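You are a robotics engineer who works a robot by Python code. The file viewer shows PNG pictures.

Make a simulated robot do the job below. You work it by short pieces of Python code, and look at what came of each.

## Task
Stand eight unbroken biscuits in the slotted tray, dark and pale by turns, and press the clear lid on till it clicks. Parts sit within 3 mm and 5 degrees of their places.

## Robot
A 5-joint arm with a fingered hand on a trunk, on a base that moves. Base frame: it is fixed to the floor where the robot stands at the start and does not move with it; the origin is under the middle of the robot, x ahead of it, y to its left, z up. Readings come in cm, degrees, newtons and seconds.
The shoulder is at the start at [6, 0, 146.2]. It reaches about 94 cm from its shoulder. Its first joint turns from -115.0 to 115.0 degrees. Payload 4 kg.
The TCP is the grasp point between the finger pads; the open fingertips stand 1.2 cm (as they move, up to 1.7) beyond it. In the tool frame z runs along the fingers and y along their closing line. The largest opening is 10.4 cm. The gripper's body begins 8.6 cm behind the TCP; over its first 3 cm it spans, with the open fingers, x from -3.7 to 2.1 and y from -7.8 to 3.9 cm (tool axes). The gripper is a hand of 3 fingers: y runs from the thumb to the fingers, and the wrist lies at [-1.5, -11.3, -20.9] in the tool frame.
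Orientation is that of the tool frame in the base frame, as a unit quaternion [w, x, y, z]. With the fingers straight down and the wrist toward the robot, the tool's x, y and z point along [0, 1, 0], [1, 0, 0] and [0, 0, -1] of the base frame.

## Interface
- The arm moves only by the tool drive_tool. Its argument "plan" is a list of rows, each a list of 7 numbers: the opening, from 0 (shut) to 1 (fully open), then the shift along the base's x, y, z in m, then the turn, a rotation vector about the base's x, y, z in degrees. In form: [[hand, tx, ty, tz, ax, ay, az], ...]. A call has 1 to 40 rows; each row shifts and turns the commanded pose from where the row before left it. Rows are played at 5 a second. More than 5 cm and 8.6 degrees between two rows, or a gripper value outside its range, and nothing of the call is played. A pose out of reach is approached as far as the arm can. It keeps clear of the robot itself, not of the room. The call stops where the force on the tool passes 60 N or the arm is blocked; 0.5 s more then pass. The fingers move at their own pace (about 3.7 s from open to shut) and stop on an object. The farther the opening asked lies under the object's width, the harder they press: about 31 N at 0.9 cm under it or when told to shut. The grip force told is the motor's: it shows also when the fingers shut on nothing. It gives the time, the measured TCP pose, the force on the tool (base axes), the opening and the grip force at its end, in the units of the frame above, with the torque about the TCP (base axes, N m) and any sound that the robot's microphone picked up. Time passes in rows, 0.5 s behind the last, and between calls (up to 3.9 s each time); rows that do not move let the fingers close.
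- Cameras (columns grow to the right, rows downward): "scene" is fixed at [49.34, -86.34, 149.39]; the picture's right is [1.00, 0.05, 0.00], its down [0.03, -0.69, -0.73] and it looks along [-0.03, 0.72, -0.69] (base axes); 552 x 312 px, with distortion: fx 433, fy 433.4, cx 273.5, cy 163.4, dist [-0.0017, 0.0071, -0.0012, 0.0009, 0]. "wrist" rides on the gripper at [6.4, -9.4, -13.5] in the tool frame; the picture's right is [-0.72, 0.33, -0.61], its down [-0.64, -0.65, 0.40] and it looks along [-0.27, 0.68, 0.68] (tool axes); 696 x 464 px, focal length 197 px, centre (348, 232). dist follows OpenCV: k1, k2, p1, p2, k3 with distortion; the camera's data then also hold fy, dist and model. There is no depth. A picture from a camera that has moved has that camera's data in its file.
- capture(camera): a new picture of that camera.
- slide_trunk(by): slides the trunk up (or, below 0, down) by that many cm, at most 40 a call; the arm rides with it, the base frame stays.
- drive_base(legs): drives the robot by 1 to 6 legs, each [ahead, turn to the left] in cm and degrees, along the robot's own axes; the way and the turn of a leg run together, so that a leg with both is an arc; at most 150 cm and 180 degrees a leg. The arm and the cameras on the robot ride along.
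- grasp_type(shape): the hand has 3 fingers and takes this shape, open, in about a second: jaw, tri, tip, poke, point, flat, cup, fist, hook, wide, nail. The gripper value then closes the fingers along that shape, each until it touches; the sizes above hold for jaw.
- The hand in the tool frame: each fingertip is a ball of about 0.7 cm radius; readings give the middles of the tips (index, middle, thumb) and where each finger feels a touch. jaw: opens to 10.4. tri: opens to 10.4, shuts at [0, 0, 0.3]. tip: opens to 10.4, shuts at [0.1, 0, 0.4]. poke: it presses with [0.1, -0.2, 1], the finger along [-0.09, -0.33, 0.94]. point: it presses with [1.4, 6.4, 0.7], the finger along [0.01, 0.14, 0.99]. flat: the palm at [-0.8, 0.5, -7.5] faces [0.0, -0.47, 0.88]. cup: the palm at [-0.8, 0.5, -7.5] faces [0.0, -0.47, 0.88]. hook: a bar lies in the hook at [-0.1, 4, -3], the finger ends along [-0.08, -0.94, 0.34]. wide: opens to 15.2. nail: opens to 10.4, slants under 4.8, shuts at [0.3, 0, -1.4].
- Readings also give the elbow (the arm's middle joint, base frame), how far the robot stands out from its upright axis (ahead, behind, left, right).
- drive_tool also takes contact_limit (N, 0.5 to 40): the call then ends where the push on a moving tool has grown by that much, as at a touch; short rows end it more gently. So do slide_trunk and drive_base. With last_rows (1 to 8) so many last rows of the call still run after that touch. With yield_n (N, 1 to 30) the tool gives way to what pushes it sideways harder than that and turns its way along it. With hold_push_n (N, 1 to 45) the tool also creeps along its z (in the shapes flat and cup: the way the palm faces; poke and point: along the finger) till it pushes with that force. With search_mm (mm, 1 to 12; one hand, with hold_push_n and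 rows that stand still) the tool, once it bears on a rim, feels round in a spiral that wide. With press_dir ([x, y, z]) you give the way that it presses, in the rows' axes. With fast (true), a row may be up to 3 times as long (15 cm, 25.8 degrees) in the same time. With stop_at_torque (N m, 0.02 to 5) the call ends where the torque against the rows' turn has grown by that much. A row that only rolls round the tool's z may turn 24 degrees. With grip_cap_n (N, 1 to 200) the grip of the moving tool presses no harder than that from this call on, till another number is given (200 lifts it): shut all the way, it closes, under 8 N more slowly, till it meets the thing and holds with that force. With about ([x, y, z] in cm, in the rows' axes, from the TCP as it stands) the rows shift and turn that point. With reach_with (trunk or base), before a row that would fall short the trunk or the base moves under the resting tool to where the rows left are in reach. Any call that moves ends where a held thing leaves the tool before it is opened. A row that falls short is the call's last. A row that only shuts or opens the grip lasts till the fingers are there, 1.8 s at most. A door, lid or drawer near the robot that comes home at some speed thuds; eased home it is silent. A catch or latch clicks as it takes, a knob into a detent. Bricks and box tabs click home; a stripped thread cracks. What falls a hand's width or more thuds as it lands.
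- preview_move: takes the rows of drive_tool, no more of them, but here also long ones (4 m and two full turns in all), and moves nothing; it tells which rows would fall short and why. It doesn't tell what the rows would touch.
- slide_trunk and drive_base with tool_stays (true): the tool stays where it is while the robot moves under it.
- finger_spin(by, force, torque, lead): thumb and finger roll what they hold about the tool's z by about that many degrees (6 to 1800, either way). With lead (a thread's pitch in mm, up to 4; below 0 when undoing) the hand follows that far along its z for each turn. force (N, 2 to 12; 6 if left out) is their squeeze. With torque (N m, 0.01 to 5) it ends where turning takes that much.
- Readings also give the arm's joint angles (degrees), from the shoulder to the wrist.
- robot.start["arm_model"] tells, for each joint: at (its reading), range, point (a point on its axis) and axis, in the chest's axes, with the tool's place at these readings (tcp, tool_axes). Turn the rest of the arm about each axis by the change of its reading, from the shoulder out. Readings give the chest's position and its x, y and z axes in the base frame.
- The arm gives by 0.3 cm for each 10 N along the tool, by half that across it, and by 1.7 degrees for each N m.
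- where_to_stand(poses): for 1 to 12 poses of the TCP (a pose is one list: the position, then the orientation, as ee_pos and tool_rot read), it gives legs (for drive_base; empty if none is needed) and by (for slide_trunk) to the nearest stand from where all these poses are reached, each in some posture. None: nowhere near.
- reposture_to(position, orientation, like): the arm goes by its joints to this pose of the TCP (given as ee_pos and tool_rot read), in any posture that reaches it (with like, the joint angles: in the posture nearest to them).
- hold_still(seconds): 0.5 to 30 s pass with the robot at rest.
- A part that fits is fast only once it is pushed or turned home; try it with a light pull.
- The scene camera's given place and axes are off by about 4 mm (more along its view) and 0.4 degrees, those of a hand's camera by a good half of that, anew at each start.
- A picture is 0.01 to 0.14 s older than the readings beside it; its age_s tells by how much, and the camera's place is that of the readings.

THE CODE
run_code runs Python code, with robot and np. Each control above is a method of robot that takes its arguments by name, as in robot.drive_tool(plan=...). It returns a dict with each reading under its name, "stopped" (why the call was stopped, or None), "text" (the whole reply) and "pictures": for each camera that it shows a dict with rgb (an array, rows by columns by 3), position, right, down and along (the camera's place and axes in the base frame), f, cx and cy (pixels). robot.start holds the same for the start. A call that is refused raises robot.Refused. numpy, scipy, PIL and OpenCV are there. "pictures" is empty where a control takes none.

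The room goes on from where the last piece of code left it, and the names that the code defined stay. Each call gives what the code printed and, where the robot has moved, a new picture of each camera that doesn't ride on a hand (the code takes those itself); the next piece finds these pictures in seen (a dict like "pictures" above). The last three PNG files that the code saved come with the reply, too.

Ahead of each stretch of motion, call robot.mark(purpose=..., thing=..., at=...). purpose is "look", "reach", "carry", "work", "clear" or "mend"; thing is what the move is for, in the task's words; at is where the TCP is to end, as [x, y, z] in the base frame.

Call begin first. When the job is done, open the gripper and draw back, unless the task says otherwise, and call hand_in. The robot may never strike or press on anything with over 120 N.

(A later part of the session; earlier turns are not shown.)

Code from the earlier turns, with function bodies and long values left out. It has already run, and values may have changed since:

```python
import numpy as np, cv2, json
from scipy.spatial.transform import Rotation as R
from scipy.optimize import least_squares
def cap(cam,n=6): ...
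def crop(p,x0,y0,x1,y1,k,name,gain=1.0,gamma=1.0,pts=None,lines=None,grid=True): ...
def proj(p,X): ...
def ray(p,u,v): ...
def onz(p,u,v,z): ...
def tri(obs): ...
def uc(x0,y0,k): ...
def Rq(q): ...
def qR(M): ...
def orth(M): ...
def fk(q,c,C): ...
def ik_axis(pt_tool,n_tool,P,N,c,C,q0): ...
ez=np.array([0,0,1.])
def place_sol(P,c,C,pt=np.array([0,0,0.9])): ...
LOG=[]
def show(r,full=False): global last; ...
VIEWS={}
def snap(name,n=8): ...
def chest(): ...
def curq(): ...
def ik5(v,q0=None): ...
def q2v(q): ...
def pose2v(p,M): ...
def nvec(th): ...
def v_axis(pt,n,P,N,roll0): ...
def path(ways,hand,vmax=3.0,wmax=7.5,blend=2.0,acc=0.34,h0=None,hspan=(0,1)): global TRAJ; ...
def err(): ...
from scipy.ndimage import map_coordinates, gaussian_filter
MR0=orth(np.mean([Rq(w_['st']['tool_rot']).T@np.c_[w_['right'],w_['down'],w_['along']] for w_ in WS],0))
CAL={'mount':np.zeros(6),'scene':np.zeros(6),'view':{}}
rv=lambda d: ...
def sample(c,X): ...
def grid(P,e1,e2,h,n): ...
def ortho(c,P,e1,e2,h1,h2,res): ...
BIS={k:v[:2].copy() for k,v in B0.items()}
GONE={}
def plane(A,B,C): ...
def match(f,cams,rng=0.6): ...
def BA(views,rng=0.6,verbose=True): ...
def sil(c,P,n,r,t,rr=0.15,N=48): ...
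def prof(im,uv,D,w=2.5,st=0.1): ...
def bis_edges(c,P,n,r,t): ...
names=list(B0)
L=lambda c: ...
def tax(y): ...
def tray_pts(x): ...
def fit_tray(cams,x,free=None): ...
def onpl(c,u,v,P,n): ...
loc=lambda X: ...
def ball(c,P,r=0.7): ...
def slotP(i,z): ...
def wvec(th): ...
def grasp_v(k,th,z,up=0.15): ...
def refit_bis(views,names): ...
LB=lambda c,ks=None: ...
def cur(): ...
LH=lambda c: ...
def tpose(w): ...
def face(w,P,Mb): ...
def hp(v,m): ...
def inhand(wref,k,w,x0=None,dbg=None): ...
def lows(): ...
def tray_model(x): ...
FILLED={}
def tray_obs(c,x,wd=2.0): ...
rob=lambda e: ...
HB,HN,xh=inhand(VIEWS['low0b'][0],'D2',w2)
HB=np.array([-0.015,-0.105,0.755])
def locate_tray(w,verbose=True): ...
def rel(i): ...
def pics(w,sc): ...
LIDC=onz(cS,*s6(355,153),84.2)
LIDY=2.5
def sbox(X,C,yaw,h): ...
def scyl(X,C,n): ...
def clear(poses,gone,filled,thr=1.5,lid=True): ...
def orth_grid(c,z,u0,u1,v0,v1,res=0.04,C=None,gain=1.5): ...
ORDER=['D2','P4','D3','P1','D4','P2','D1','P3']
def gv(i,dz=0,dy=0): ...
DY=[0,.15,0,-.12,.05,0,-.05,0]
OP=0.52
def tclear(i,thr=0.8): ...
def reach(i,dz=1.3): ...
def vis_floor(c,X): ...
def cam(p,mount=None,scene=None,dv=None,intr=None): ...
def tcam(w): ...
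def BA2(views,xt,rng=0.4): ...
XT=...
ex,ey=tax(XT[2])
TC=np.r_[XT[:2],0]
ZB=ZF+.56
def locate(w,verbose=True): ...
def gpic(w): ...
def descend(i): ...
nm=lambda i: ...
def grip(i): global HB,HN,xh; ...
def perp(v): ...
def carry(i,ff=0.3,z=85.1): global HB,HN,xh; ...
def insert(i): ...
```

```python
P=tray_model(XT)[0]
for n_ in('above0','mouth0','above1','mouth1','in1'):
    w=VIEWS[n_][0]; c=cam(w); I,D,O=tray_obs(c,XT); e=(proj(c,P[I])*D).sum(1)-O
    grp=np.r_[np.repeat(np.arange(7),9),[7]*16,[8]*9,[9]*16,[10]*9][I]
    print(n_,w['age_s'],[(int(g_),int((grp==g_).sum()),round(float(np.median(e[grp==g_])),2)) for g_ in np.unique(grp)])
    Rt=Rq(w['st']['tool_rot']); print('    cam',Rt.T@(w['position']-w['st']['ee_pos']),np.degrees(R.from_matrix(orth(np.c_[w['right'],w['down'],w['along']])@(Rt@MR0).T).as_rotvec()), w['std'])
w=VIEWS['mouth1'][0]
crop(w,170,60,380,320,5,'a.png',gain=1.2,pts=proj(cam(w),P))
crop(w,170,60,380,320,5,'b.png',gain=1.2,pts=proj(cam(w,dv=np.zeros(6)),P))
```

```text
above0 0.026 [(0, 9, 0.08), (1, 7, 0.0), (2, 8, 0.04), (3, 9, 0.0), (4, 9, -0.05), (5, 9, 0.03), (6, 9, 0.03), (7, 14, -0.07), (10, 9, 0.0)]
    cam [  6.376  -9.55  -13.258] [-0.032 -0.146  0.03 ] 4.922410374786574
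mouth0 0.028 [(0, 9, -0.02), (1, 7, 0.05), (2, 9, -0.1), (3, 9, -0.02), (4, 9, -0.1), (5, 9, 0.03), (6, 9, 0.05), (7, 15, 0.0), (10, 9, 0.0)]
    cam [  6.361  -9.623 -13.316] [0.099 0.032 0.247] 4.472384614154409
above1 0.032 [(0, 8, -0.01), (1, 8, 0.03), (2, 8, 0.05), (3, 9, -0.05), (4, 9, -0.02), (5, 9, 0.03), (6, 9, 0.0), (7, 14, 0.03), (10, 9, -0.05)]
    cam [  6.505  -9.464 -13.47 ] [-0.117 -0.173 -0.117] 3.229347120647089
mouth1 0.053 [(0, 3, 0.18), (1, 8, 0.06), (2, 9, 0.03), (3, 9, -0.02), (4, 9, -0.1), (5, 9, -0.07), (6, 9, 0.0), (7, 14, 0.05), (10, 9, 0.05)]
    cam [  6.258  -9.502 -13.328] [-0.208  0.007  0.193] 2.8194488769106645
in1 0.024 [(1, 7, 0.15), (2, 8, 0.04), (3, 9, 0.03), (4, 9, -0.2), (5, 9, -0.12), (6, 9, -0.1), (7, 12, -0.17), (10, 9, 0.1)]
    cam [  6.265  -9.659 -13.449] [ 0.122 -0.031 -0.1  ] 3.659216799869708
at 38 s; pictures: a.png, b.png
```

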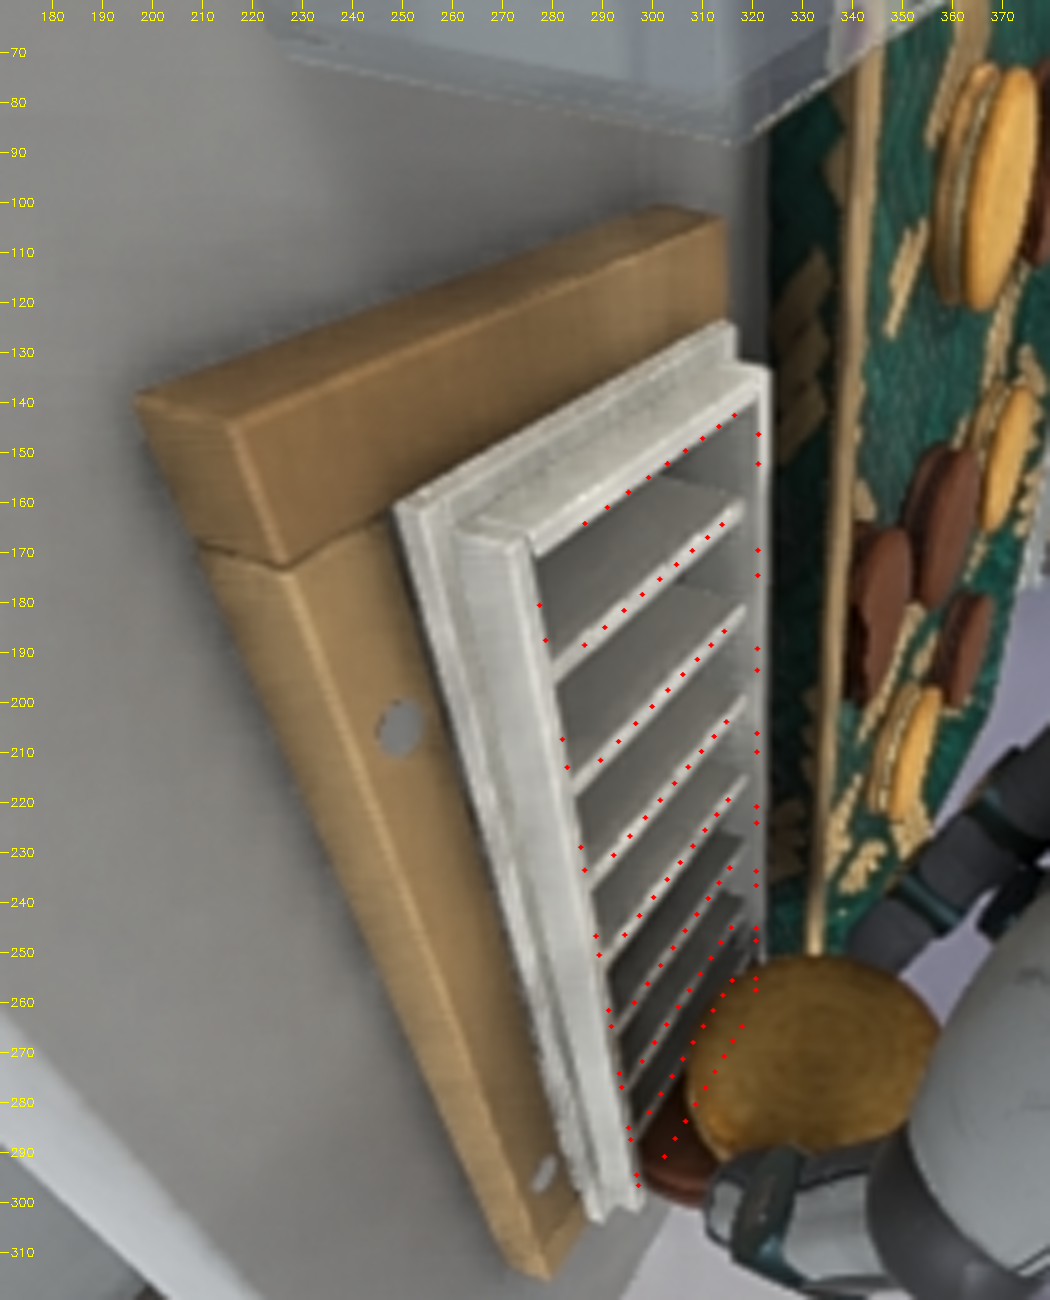

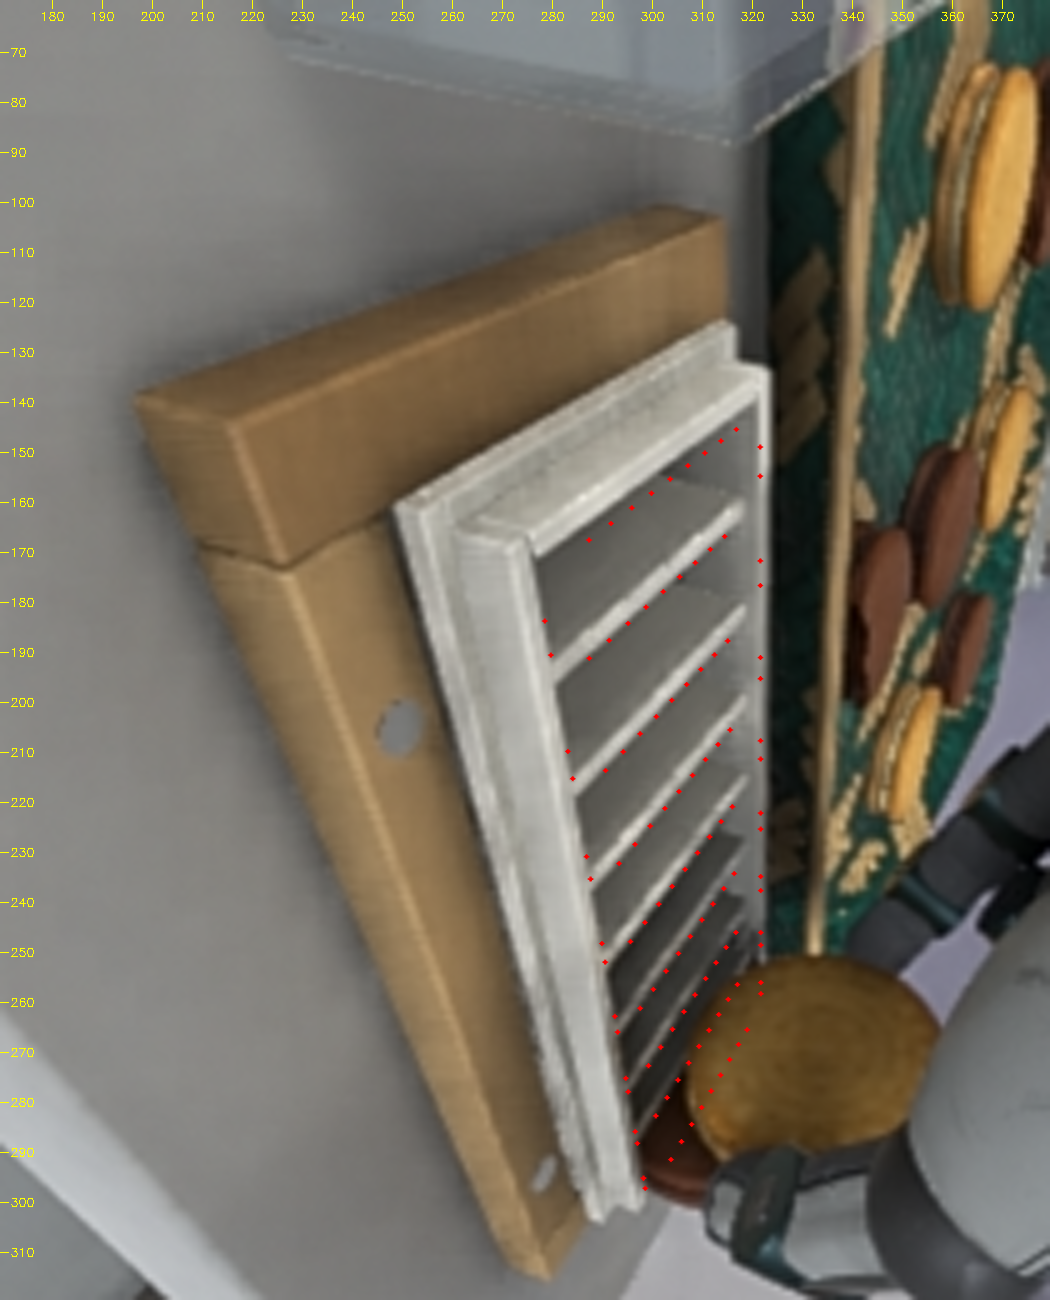

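```python
w,sc=snap('in1b',8); locate_tray(w); rel(1); pics(w,sc)
def tray_scene(sc):
    c=cam(sc); I,D,O=tray_obs(c,XT); P=tray_model(XT)[0]; e=(proj(c,P[I])*D).sum(1)-O; print('scene ribs',len(I),np.round(np.percentile(e,[25,50,75]),2))
for n_ in('pre0','above0','rel0','pre1','above1','in1b'): tray_scene(VIEWS[n_][1])
for n_ in('above1','mouth1','in1b'):
    w=VIEWS[n_][0]; d=CAL['view'][w['st']['time']].copy(); print(n_,d); locate(w); CAL['view'][w['st']['time']]=d
```

```text
tray-locate 72 [ 0.127 -0.138  0.036 -0.053 -0.1    0.058] sd [0.029 0.031 0.01 ] res 0.13
biscuit rel slot [ 0.08   0.003 82.74 ] yaw -0.1 lean 0.3 y tilt -1.2
scene ribs 63 [-0.1   0.    0.11]
scene ribs 28 [-0.1   0.05  0.16]
scene ribs 33 [-0.27 -0.22 -0.15]
scene ribs 8 [-0.37 -0.11 -0.03]
scene ribs 19 [-0.26 -0.2  -0.07]
scene ribs 23 [-0.41 -0.27 -0.2 ]
above1 [-0.     0.044 -0.127 -0.023 -0.119 -0.051]
locate 16 [-0.048  0.042 -0.133 -0.003 -0.036 -0.126] res 0.09
mouth1 [ 0.046 -0.17   0.064 -0.385 -0.067  0.192]
locate 14 [ 0.018 -0.119  0.039 -0.055 -0.031  0.06 ] res 0.06
in1b [ 0.127 -0.138  0.036 -0.053 -0.1    0.058]
locate 13 [-0.113 -0.137 -0.007 -0.003 -0.04   0.005] res 0.04
at 38 s; pictures: ab.png
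```

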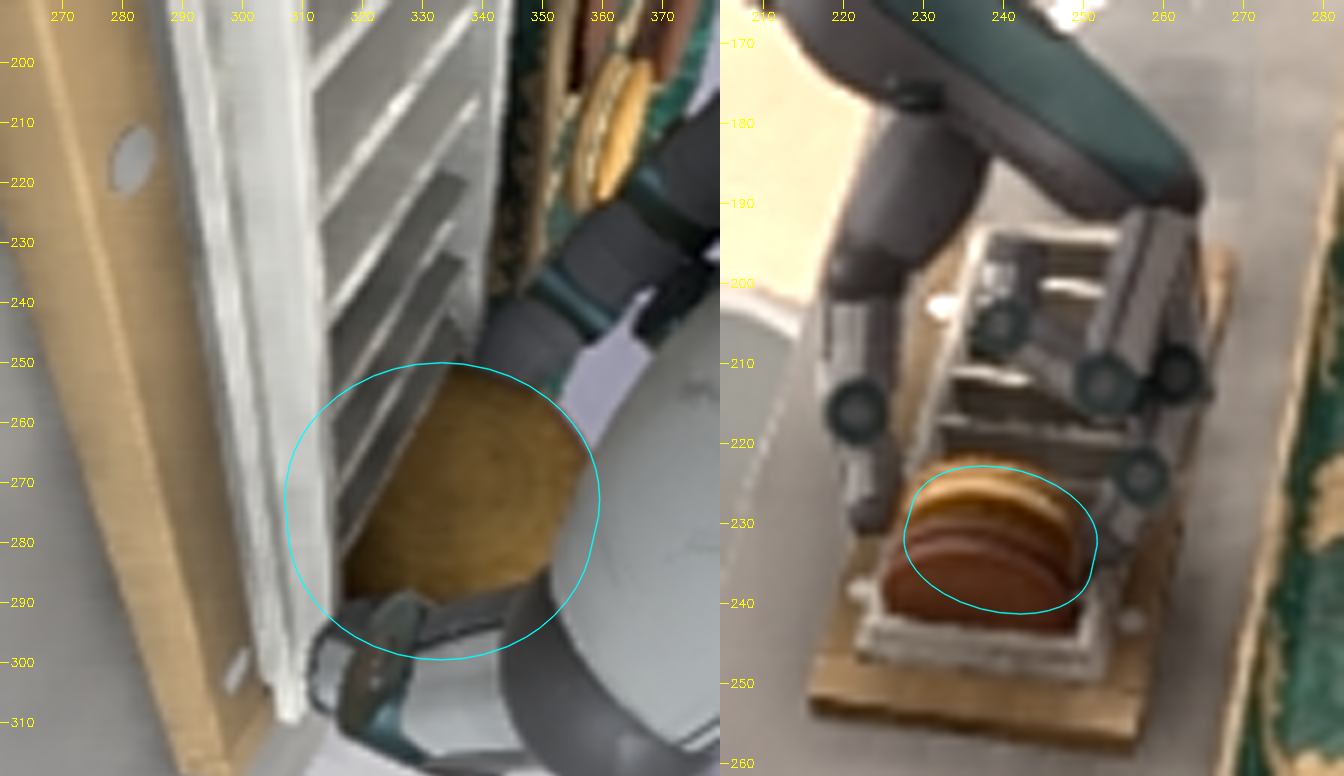

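```python
def locate_tray(w,verbose=True):
    d=np.zeros(6); P=tray_model(XT)[0]
    for wd in(4.0,2.5,2.0):
        I,D,O=tray_obs(cam(w,dv=d),XT,wd)
        r=least_squares(lambda d:np.r_[((proj(cam(w,dv=d),P[I])*D).sum(1)-O)/.25,d/np.r_[.18,.18,.1,.12,.12,.35]],d,loss='soft_l1'); d=r.x
    CAL['view'][w['st']['time']]=d; sd=np.sqrt(np.diag(np.linalg.inv(r.jac.T@r.jac)))
    if verbose: print('tray-locate',len(I),d,'sd',sd[:3],'res %.2f'%(np.median(abs(r.fun))*.25))
def release(i):
    v0=pose2v(*cur()); v1=v0+[0,0.5,4.0,0,0]
    robot.mark(purpose='clear',thing=nm(i),at=[float(x) for x in v1[:3]])
    FILLED[i]=LOG[-1]['time']+.01
    r=show(robot.drive_tool(plan=[[OP,0,0,0,0,0,0]]+path([v1],OP,vmax=2,acc=.34))); assert not r['stopped']
release(1); reach(2); descend(2)
```

```text
{'stopped': None, 'time': 40.3, 'ee_pos': [40.38, -34.3, 87.05], 'tool_rot': [0.302, 0.649, 0.607, -0.345], 'force': [0.1, 0.9, 0.0], 'opening': 5.5, 'finger_force': 0.1, 'fingertips': [[0.0, 3.49, 0.41], [-0.87, -0.32, -4.68], [0.02, -3.49, 0.25]]} []
clear {} rows 17
{'stopped': None, 'time': 44.0, 'ee_pos': [56.17, -34.89, 82.87], 'tool_rot': [-0.014, 0.944, 0.042, 0.327], 'force': [0.2, 0.6, 0.3], 'opening': 5.51, 'finger_force': 0.0, 'fingertips': [[0.04, 3.43, 0.45], [-0.87, -0.32, -4.68], [0.02, -3.49, 0.25]]} []
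  off [-0.143  0.004 -0.111] [-0.034 -0.279 -0.163] trunk [-87.7, 11.3] tilt [0.0001, -0.0166, 0.9999]
Traceback (most recent call last):
  File "code42", line 14, in <module>
    release(1); reach(2); descend(2)
                ~~~~~^^^
  File "code34", line 11, in reach
    w,sc=snap('pre%d'%i,10); locate(w,refs=[S0,W0,W1,W3,W4]); c=cam(w); p,M=cur(); print('  true off',p-g[:3])
                             ~~~~~~^^^^^^^^^^^^^^^^^^^^^^^^^
TypeError: locate() got an unexpected keyword argument 'refs'
at 44 s; pictures: scene
```

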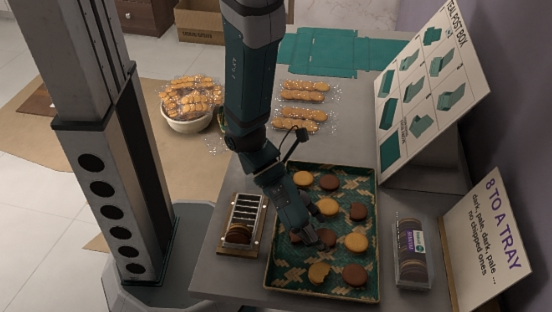

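```python
def reach(i,dz=1.4):
    k=ORDER[i]; g=gv(i,dz,DY[i]); v0=pose2v(*cur())
    robot.mark(purpose='reach',thing=nm(i),at=[float(x) for x in gv(i,0,DY[i])[:3]])
    vm=v0+(g-v0)*0.3; vm[2]=88.0; vn=v0+(g-v0)*0.95; vn[2]=86.0
    rows=path([vm,vn,g],OP,wmax=8.2); tclear(i)
    cl=clear([(v[:3],M_) for v,M_,q in TRAJ],list(GONE),list(FILLED),0.3); assert not cl,cl
    r=show(robot.drive_tool(plan=rows)); err(); assert not r['stopped']
    w,sc=snap('pre%d'%i,6); locate(w); print('  true off',cur()[0]-g[:3]); gpic(w)
    crop(sc,205,180,285,265,7,'t.png',gain=1.7,gamma=0.8)
w,sc=VIEWS['pre2']; locate(w); print(cur()[0]-gv(2,1.3)[:3]); crop(sc,205,180,285,265,8,'t.png',gain=1.7,gamma=0.8)
descend(2)
```

```text
locate 33 [-0.011  0.018  0.061 -0.069 -0.038 -0.051] res 0.07
[-0.154  0.023 -0.05 ]
{'stopped': None, 'time': 45.4, 'ee_pos': [56.37, -34.91, 81.59], 'tool_rot': [-0.015, 0.945, 0.043, 0.324], 'force': [-0.4, -0.1, 0.1], 'opening': 5.51, 'finger_force': 0.1, 'fingertips': [[-0.03, 3.48, 0.42], [-0.87, -0.32, -4.68], [0.02, -3.49, 0.25]]} [('touch', [[-0.49, 3.66, 1.12], None, [-0.52, -3.95, 1.09]])]
locate 33 [-0.06  -0.014  0.057 -0.047 -0.025  0.05 ] res 0.08
  true off [-0.003 -0.03  -0.034]
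at 45 s; pictures: scene, t.png, a.png
```

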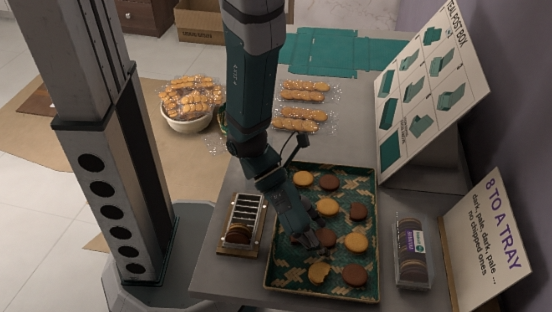

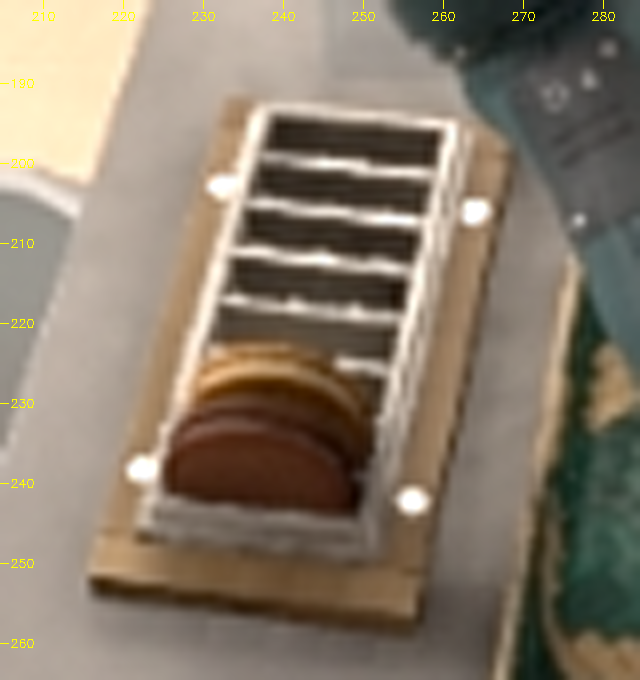

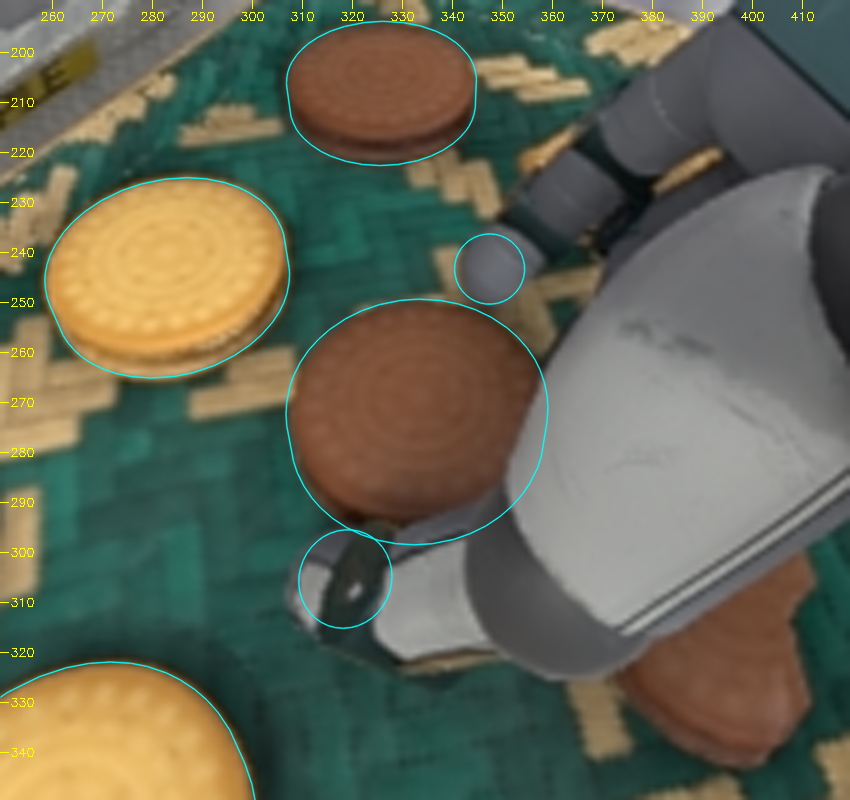

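```python
grip(2); P,N,x=carry(2,ff=0)
w,sc=VIEWS['above2']; c=cam(w)
crop(w,265,225,355,325,10,'c.png',gain=1.7,gamma=.8,lines=[np.vstack([u,u[:1]]) for j in FILLED for u in [sil(c,slotP(j,82.68),ey,2.28,1.05)[0]]])
```

```text
{'stopped': None, 'time': 46.9, 'ee_pos': [56.37, -34.91, 81.59], 'tool_rot': [-0.016, 0.945, 0.044, 0.324], 'force': [-0.2, 1.1, 1.9], 'opening': 4.03, 'finger_force': 6.0, 'fingertips': [[-0.03, 2.61, 0.38], [-0.91, -0.24, -5.27], [0.03, -3.02, 0.38]]} [('mean force', [-0.05, 0.04, 1.64]), ('touch', [[-0.14, 2.25, 0.52], None, [0.1, -2.44, 0.3]])]
locate 33 [-0.058 -0.012  0.053 -0.08  -0.019 -0.064] res 0.07
inhand d [ 0.009 -0.153  0.079 -0.487 -0.599 -0.135] sd [0.008 0.018 0.027 0.262 0.304 0.172] ncc 0.92 
   P [-0.073 -0.182  0.695] n [ 0.622  0.009 -0.783] theta 51.5
clear {} rows 18
biscuit clear 0.5121772810608896 10.40875331259047
{'stopped': None, 'time': 51.0, 'ee_pos': [40.56, -33.11, 85.49], 'tool_rot': [0.29, 0.663, 0.609, -0.325], 'force': [0.2, -0.4, -1.2], 'opening': 4.0, 'finger_force': 6.5, 'fingertips': [[-0.03, 2.61, 0.38], [-0.94, -0.22, -5.77], [-0.03, -2.95, 0.33]]} [('touch', [[-0.02, 2.0, 0.49], None, [0.13, -2.47, 0.26]])]
  off [-0.058  0.131  0.016] [-0.103  0.099  0.012] trunk [-87.7, 11.3] tilt [0.0, -0.0166, 0.9999]
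tray-locate 75 [-0.021 -0.206 -0.049  0.02  -0.057 -0.015] sd [0.022 0.024 0.015] res 0.06
  perp off -0.10852479355814011
inhand d [ 0.041 -0.175  0.104 -1.099 -1.153 -0.536] sd [0.016 0.034 0.051 0.45  0.522 0.291] ncc 0.82 
   P [-0.083 -0.204  0.656] n [ 0.629  0.02  -0.777] theta 51.0
biscuit rel slot [-0.071 -0.083 85.068] yaw -0.0 lean -0.1 y tilt -0.6
at 51 s; pictures: scene, ab.png, c.png
```

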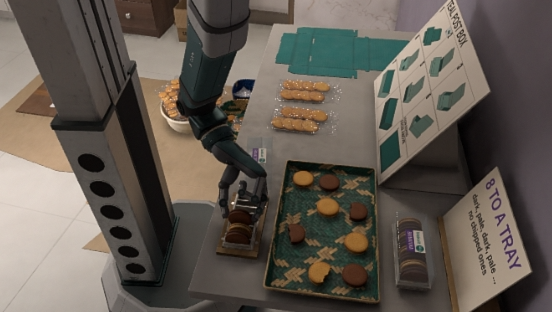

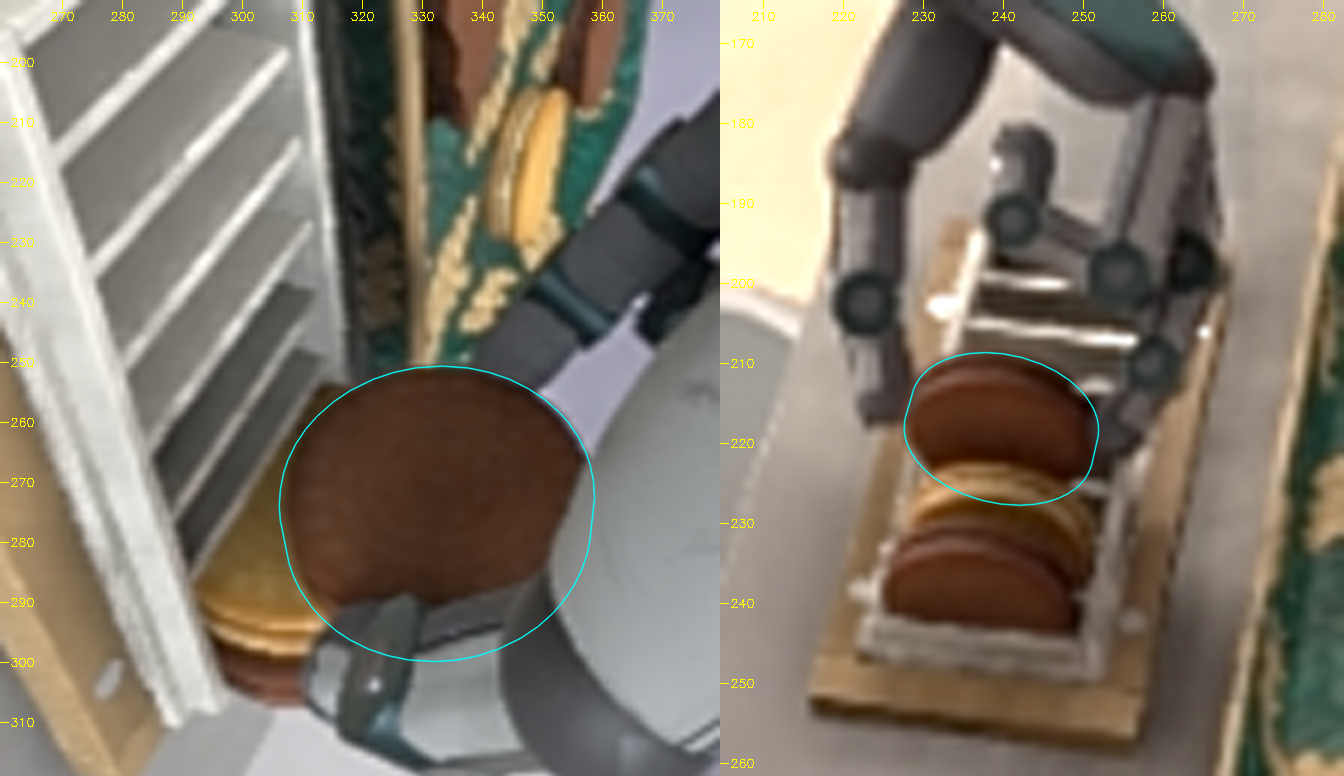

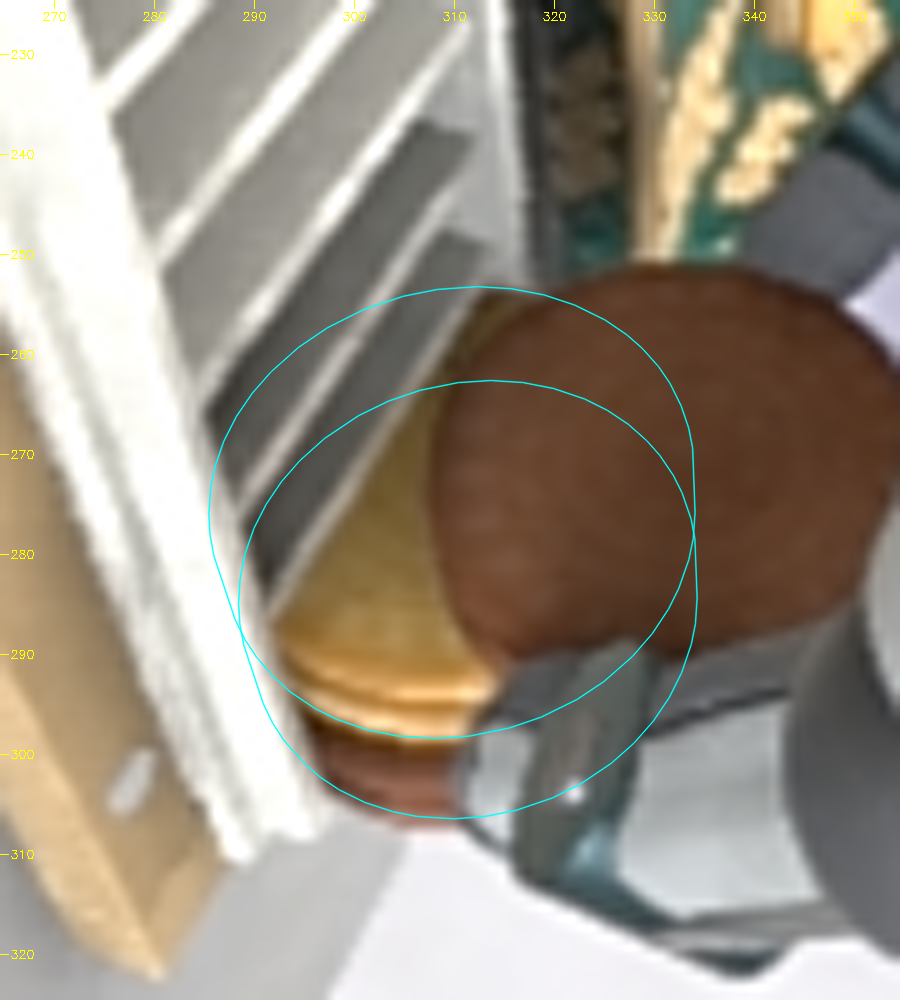

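```python
def insert(i):
    o=rel(i)
    if abs(o[0])>0.15 or abs(o[1])>0.11:
        va=v_axis(HB,HN,slotP(i,84.55),ey,-60)
        r=show(robot.drive_tool(plan=path([va],0,vmax=.45,acc=1)))
        w,sc=snap('mouth%d'%i,5); locate_tray(w); o=rel(i)
        if abs(o[1])>0.16: pics(w,sc); print('NOT centred'); return False
    va=v_axis(HB,HN,slotP(i,82.68),ey,-60); vb=v_axis(HB,HN,slotP(i,o[2]-.2),ey,-60)
    r=show(robot.drive_tool(plan=path([vb,va],0,vmax=.35,acc=.5,blend=.1),contact_limit=3))
    w,sc=snap('in%d'%i,5); locate_tray(w); o=rel(i); pics(w,sc)
    return o[2]<82.9
HB=(HB+P)/2
if insert(2):
    release(2); reach(3); descend(3)
```

```text
biscuit rel slot [-0.082 -0.071 85.085] yaw -0.0 lean -0.1 y tilt -0.6
{'stopped': None, 'time': 53.1, 'ee_pos': [40.92, -33.17, 83.13], 'tool_rot': [0.29, 0.663, 0.609, -0.323], 'force': [-0.3, -0.3, 0.2], 'opening': 4.0, 'finger_force': 6.0, 'fingertips': [[-0.03, 2.61, 0.38], [-0.94, -0.22, -5.77], [-0.03, -2.95, 0.33]]} [('touch', [[-0.05, 2.08, 0.44], None, [0.06, -2.52, 0.32]])]
tray-locate 55 [ 0.009 -0.133 -0.11  -0.158 -0.162  0.446] sd [0.043 0.066 0.021] res 0.09
biscuit rel slot [ 0.311 -0.021 82.663] yaw 0.5 lean -0.1 y tilt -0.3
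{'stopped': None, 'time': 55.0, 'ee_pos': [40.77, -32.78, 86.94], 'tool_rot': [0.291, 0.66, 0.613, -0.322], 'force': [-0.3, 0.4, 0.5], 'opening': 5.48, 'finger_force': 0.1, 'fingertips': [[-0.02, 3.35, 0.47], [-0.92, -0.34, -4.75], [0.02, -3.46, 0.31]]} []
clear {'lid': (0.62, 1), 'rimy1': (0.77, 1)} rows 16
{'stopped': None, 'time': 58.6, 'ee_pos': [52.13, -19.32, 83.13], 'tool_rot': [-0.046, 0.928, 0.123, 0.349], 'force': [0.0, -0.4, 0.4], 'opening': 5.48, 'finger_force': 0.1, 'fingertips': [[-0.02, 3.35, 0.47], [-0.92, -0.34, -4.75], [0.02, -3.46, 0.31]]} []
  off [-0.008 -0.099  0.071] [-0.072  0.16  -0.284] trunk [-87.7, 11.3] tilt [0.0001, -0.0164, 0.9999]
locate 48 [-0.053 -0.044  0.086  0.078 -0.064  0.057] res 0.06
  true off [-0.061 -0.143  0.157]
{'stopped': None, 'time': 60.1, 'ee_pos': [52.13, -19.27, 81.63], 'tool_rot': [-0.047, 0.927, 0.124, 0.35], 'force': [0.8, 0.0, 1.3], 'opening': 5.5, 'finger_force': 0.1, 'fingertips': [[0.08, 3.43, 0.47], [-0.92, -0.34, -4.75], [0.02, -3.46, 0.31]]} [('touch', [[-0.53, 3.7, 1.03], None, None])]
locate 47 [-0.034  0.023 -0.    -0.019 -0.023  0.102] res 0.05
  true off [-0.042 -0.026 -0.03 ]
at 60 s; pictures: scene, ab.png, t.png, a.png
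```

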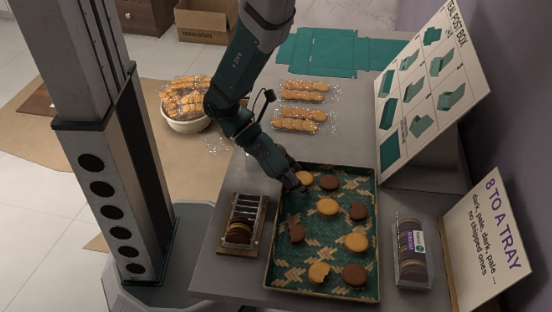

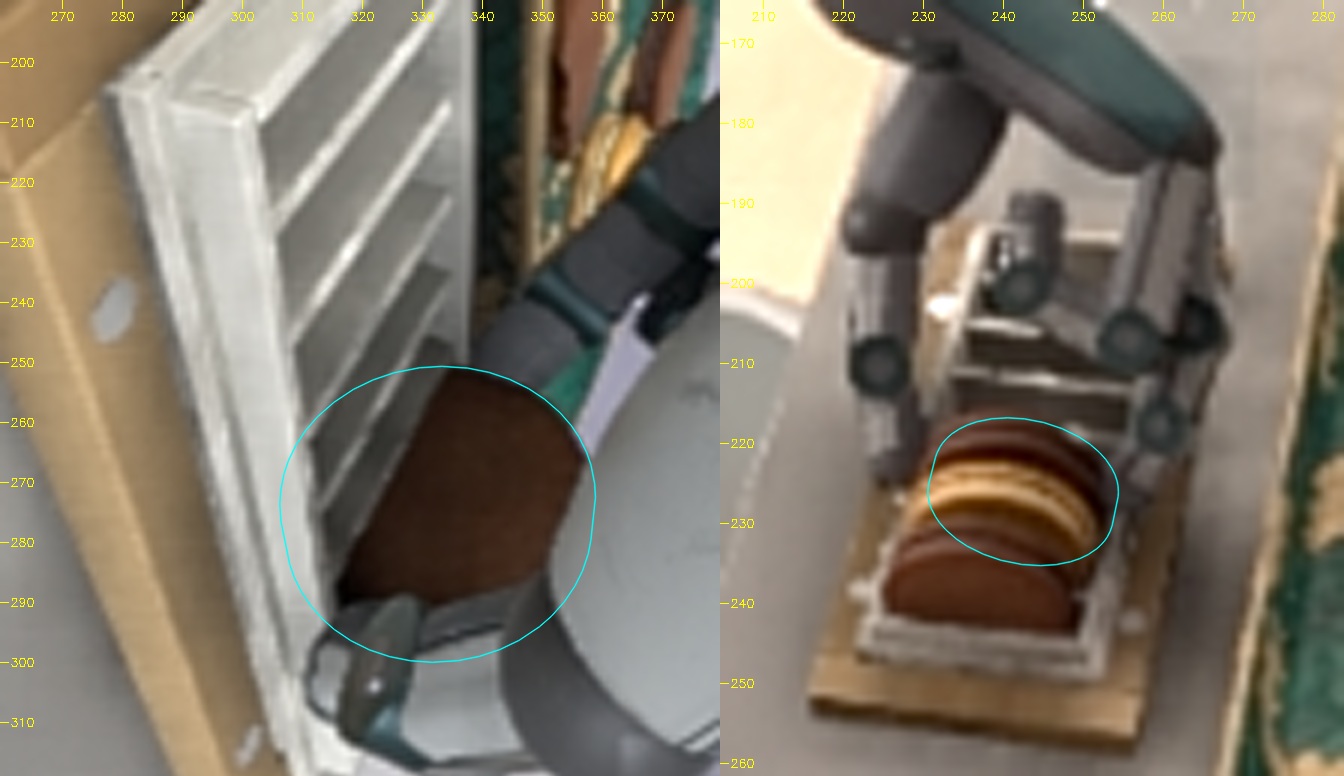

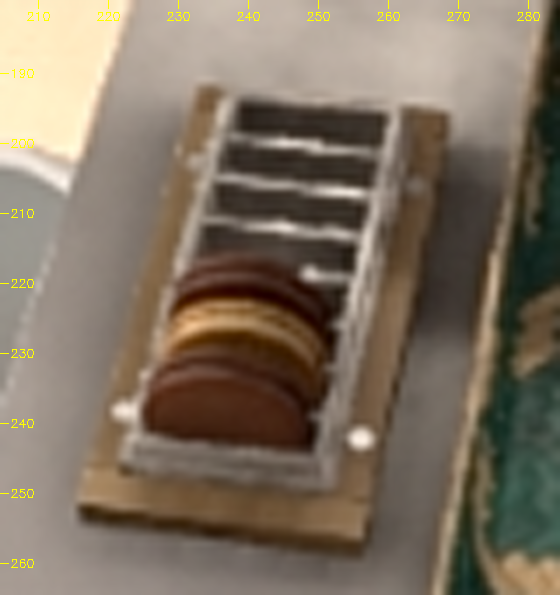

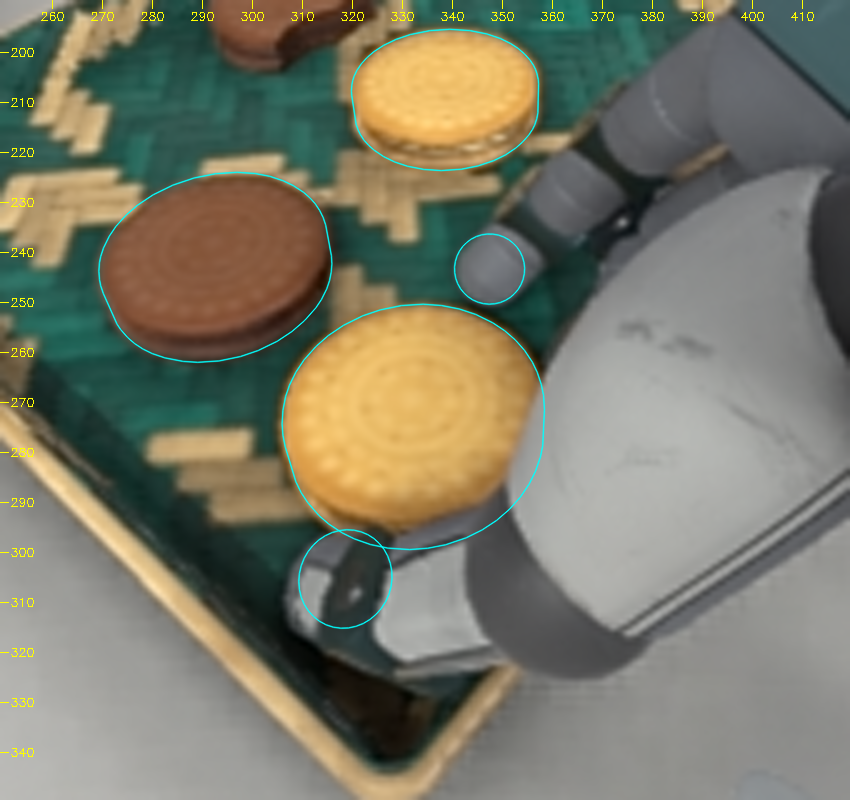

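```python
def insert(i):
    o=rel(i)
    va=v_axis(HB,HN,slotP(i,84.45)-.06*ex,ey,-60)
    r=show(robot.drive_tool(plan=path([va],0,vmax=.45,acc=1)))
    w,sc=snap('mouth%d'%i,5); locate_tray(w); o=rel(i)
    if abs(o[1])>0.17: pics(w,sc); print('NOT centred'); return False
    va=v_axis(HB,HN,slotP(i,82.68)-.04*ex,ey,-60); vb=v_axis(HB,HN,slotP(i,o[2]-.15)-.04*ex,ey,-60)
    r=show(robot.drive_tool(plan=path([vb,va],0,vmax=.35,acc=.5,blend=.1),contact_limit=3))
    w,sc=snap('in%d'%i,5); locate_tray(w); o=rel(i); pics(w,sc)
    return o[2]<82.9
grip(3); P,N,x=carry(3,ff=0,z=85.3)
assert np.linalg.norm(P-HB)<.2 and N@HN>np.cos(np.radians(2.5))
HB=(2*HB+P)/3
print(insert(3))
```

```text
{'stopped': None, 'time': 61.6, 'ee_pos': [52.12, -19.25, 81.61], 'tool_rot': [-0.047, 0.927, 0.124, 0.35], 'force': [0.5, 0.8, 1.5], 'opening': 4.16, 'finger_force': 6.3, 'fingertips': [[-0.02, 2.65, 0.35], [-0.9, -0.4, -5.31], [0.0, -2.98, 0.25]]} [('mean force', [-0.05, -0.26, 0.94]), ('touch', [[0.02, 2.14, 0.44], None, [0.12, -2.43, 0.33]])]
locate 47 [-0.036  0.041  0.006  0.013  0.027  0.115] res 0.05
inhand d [-0.018  0.061  0.03   0.222  0.213 -0.619] sd [0.009 0.015 0.022 0.195 0.261 0.143] ncc 0.93 
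   P [-0.075 -0.074  0.768] n [ 0.658 -0.004 -0.753] theta 48.8
clear {'rimy1': (0.49, 1)} rows 18
biscuit clear 0.5121772810636898 1.864676254049368
{'stopped': None, 'time': 65.6, 'ee_pos': [40.56, -31.6, 85.88], 'tool_rot': [0.286, 0.679, 0.606, -0.3], 'force': [0.2, 0.2, -0.2], 'opening': 4.1, 'finger_force': 6.5, 'fingertips': [[-0.01, 2.62, 0.42], [-0.9, -0.32, -5.97], [0.0, -2.98, 0.25]]} [('touch', [[0.01, 2.21, 0.46], None, [0.2, -2.4, 0.38]])]
  off [-0.103  0.009  0.129] [-0.121  0.188  0.054] trunk [-87.7, 11.3] tilt [0.0, -0.0165, 0.9999]
tray-locate 64 [ 0.048  0.049 -0.193 -0.029 -0.053  0.145] sd [0.028 0.035 0.024] res 0.07
  perp off -0.004908887614057218
inhand d [-0.028  0.064  0.019  0.655  0.517 -0.104] sd [0.015 0.027 0.039 0.386 0.475 0.25 ] ncc 0.82 
   P [-0.075 -0.07   0.782] n [ 0.654 -0.011 -0.756] theta 49.1
biscuit rel slot [-0.059  0.051 85.238] yaw 0.2 lean -0.2 y tilt 1.5
biscuit rel slot [-0.057  0.048 85.235] yaw 0.2 lean -0.2 y tilt 1.5
{'stopped': None, 'time': 66.3, 'ee_pos': [40.58, -31.57, 85.08], 'tool_rot': [0.285, 0.68, 0.606, -0.299], 'force': [-0.1, 0.3, -0.1], 'opening': 4.09, 'finger_force': 5.9, 'fingertips': [[0.02, 2.66, 0.42], [-0.9, -0.32, -5.97], [0.07, -2.82, 0.24]]} [('touch', [[-0.03, 2.17, 0.42], None, [0.22, -2.41, 0.43]])]
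tray-locate 58 [ 0.104 -0.029 -0.156 -0.221 -0.448  1.019] sd [0.042 0.074 0.041] res 0.08
biscuit rel slot [ 0.035  0.006 84.472] yaw 1.0 lean -0.1 y tilt 1.9
{'stopped': "stopped in row 3: the force on the tool changed by as much as was asked; the commanded pose now lies on the row's line, as far along as the tool got", 'time': 67.5, 'ee_pos': [40.43, -31.44, 84.84], 'tool_rot': [0.281, 0.684, 0.606, -0.294], 'force': [0.2, 0.5, 0.3], 'opening': 4.08, 'finger_force': 6.1, 'fingertips': [[0.02, 2.66, 0.42], [-0.9, -0.32, -5.97], [0.07, -2.82, 0.24]]} [('touch', [[-0.05, 2.22, 0.44], None, [0.26, -2.34, 0.33]])]
tray-locate 55 [ 0.162 -0.047 -0.059 -0.134 -0.157  0.527] sd [0.048 0.056 0.031] res 0.08
biscuit rel slot [-0.076  0.117 84.319] yaw 0.3 lean 0.7 y tilt 1.8
False
at 67 s; pictures: scene, ab.png
```

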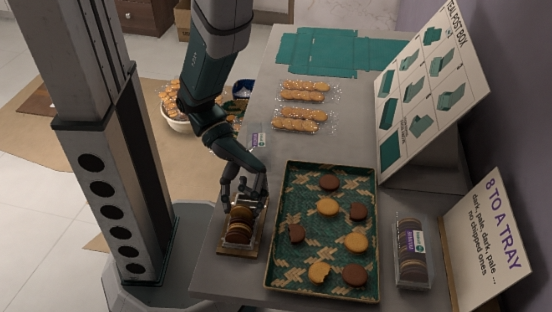

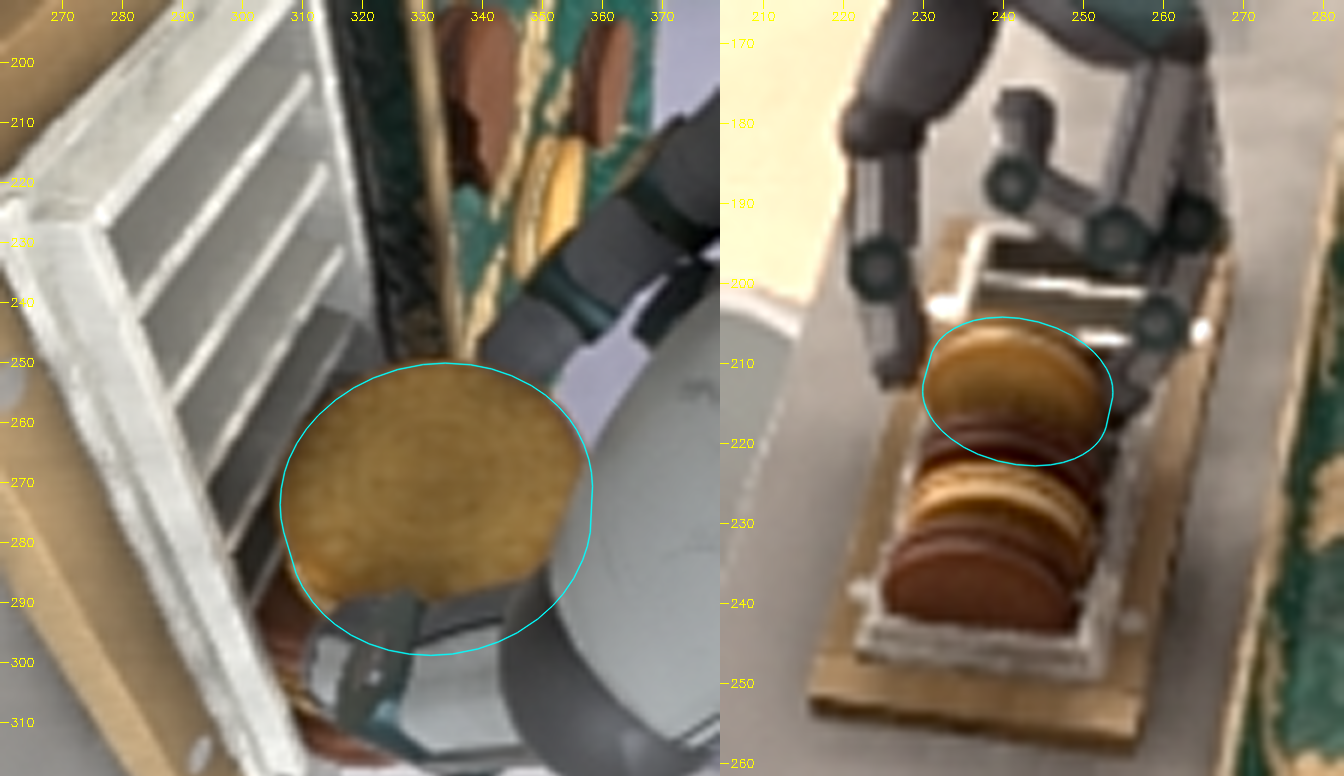

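```python
XE=np.array([2.68,2.98,6.8,81.35])
def extra_model(xe):
    ho,hf,lf,zf=xe; v=np.linspace(-5.5,6,24)[:,None]; u=np.linspace(-2.5,2.5,14)[:,None]
    P=np.concatenate([TC+ex*ho+ey*v+[0,0,XT[6]],TC-ex*hf+ey*v+[0,0,zf],TC+ey*lf+ex*u+[0,0,zf]])
    return P,np.array([ey]*48+[ex]*14),np.array([-ex]*24+[ex]*24+[-ey]*14)
def extra_obs(c,xe,wd=2.0):
    P,T,N=extra_model(xe); uv=proj(c,P); d=proj(c,P+T*.1)-uv; d/=np.linalg.norm(d,axis=1,keepdims=True); D=np.c_[-d[:,1],d[:,0]]
    D*=np.sign(((proj(c,P+N*.1)-uv)*D).sum(1))[:,None]
    tt,V3=prof(gaussian_filter(c['avg'],(.5,.5,0)),uv,D,wd+1.5,.05); G=np.gradient(V3[...,2],axis=1)/.05; a_=np.where(abs(tt)<wd)[0]
    j=a_[G[:,a_].argmax(1)]; n=np.arange(len(P)); inn=V3[n,j+24]
    ok=sample(c,P)[1]&(j>a_[0])&(j<a_[-1])&(G[n,j]>12)&(inn[:,2]>.8*inn[:,0])&(inn[:,2]>70)
    I=np.where(ok)[0]; return I,D[I],(uv[I]*D[I]).sum(1)+tt[j[I]]
GV=[VIEWS[n_][0] for n_ in('above0','mouth0','above1','above2','above3')]
for wd in(5,2,2):
    E=[(cam(w),extra_obs(cam(w),XE,wd)) for w in GV]
    r=least_squares(lambda xe:np.r_[np.concatenate([(proj(c,extra_model(xe)[0][I])*D).sum(1)-O for c,(I,D,O) in E]),(xe[3]-81.35)/.1],XE,loss='cauchy',f_scale=.3); XE=r.x
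print(XE,np.median(abs(r.fun)),len(r.fun))
def locate_tray(w,verbose=True):
    d=np.zeros(6); P=tray_model(XT)[0]; PE=extra_model(XE)[0]
    for wd in(4.0,2.5,2.0):
        c=cam(w,dv=d); I,D,O=tray_obs(c,XT,wd); I2,D2,O2=extra_obs(c,XE,wd); Q=np.r_[P[I],PE[I2]]; D=np.r_[D,D2]; O=np.r_[O,O2]
        sc_=1. if wd>3 else .25
        r=least_squares(lambda d:np.r_[rob(((proj(cam(w,dv=d),Q)*D).sum(1)-O)/sc_),d/np.r_[.15,.15,.12,.06,.06,.2]],d); d=r.x
    CAL['view'][w['st']['time']]=d; sd=np.sqrt(np.diag(np.linalg.inv(r.jac.T@r.jac)))
    if verbose: print('tray-locate',len(I),len(I2),d,'sd',sd[:3],'res %.2f'%(np.median(abs(r.fun))*.25))
for n_ in('in0','above1','mouth1','in1','above2','in2','above3','mouth3','in3'):
    print(n_,end=' '); locate_tray(VIEWS[n_][0])
w=cap('wrist',16); w['st']=LOG[-1]; P,N,x=inhand(VIEWS['low3'][0],'P1',w); rel(3)
crop(w,200,130,380,340,5,'a.png',gain=1.2,pts=proj(cam(w),np.r_[tray_model(XT)[0],extra_model(XE)[0]]))
```

```text
[ 2.709  2.952  6.804 81.347] 0.1473573651773279 297
in0 tray-locate 76 50 [ 0.019 -0.043 -0.137 -0.05   0.095 -0.003] sd [0.016 0.009 0.004] res 0.14
above1 tray-locate 83 60 [ 0.002  0.037 -0.13  -0.057 -0.05  -0.106] sd [0.009 0.006 0.005] res 0.10
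mouth1 tray-locate 78 59 [-0.021 -0.121  0.077 -0.114 -0.015  0.188] sd [0.01  0.007 0.005] res 0.09
in1 tray-locate 70 48 [-0.081 -0.127  0.03  -0.003 -0.006 -0.199] sd [0.014 0.01  0.005] res 0.12
above2 tray-locate 76 58 [ 0.009 -0.216 -0.053 -0.028 -0.058  0.174] sd [0.008 0.009 0.007] res 0.10
in2 tray-locate 56 42 [-0.223 -0.092 -0.107 -0.043 -0.045  0.051] sd [0.015 0.013 0.007] res 0.08
above3 tray-locate 64 55 [ 0.048  0.055 -0.185 -0.    -0.079  0.265] sd [0.009 0.013 0.01 ] res 0.10
mouth3 tray-locate 57 52 [ 0.021 -0.032 -0.163 -0.056 -0.036  0.255] sd [0.01  0.014 0.01 ] res 0.11
in3 tray-locate 55 49 [ 0.16  -0.093 -0.091 -0.094  0.011  0.284] sd [0.01  0.014 0.01 ] res 0.12
inhand d [-0.055  0.108  0.01   0.438  0.776 -0.875] sd [0.017 0.029 0.042 0.412 0.477 0.254] ncc 0.83 
   P [-0.061 -0.026  0.806] n [ 0.651 -0.008 -0.759] theta 49.4
biscuit rel slot [-0.079  0.07  84.287] yaw 0.0 lean 0.8 y tilt 1.6
at 67 s; pictures: a.png
```

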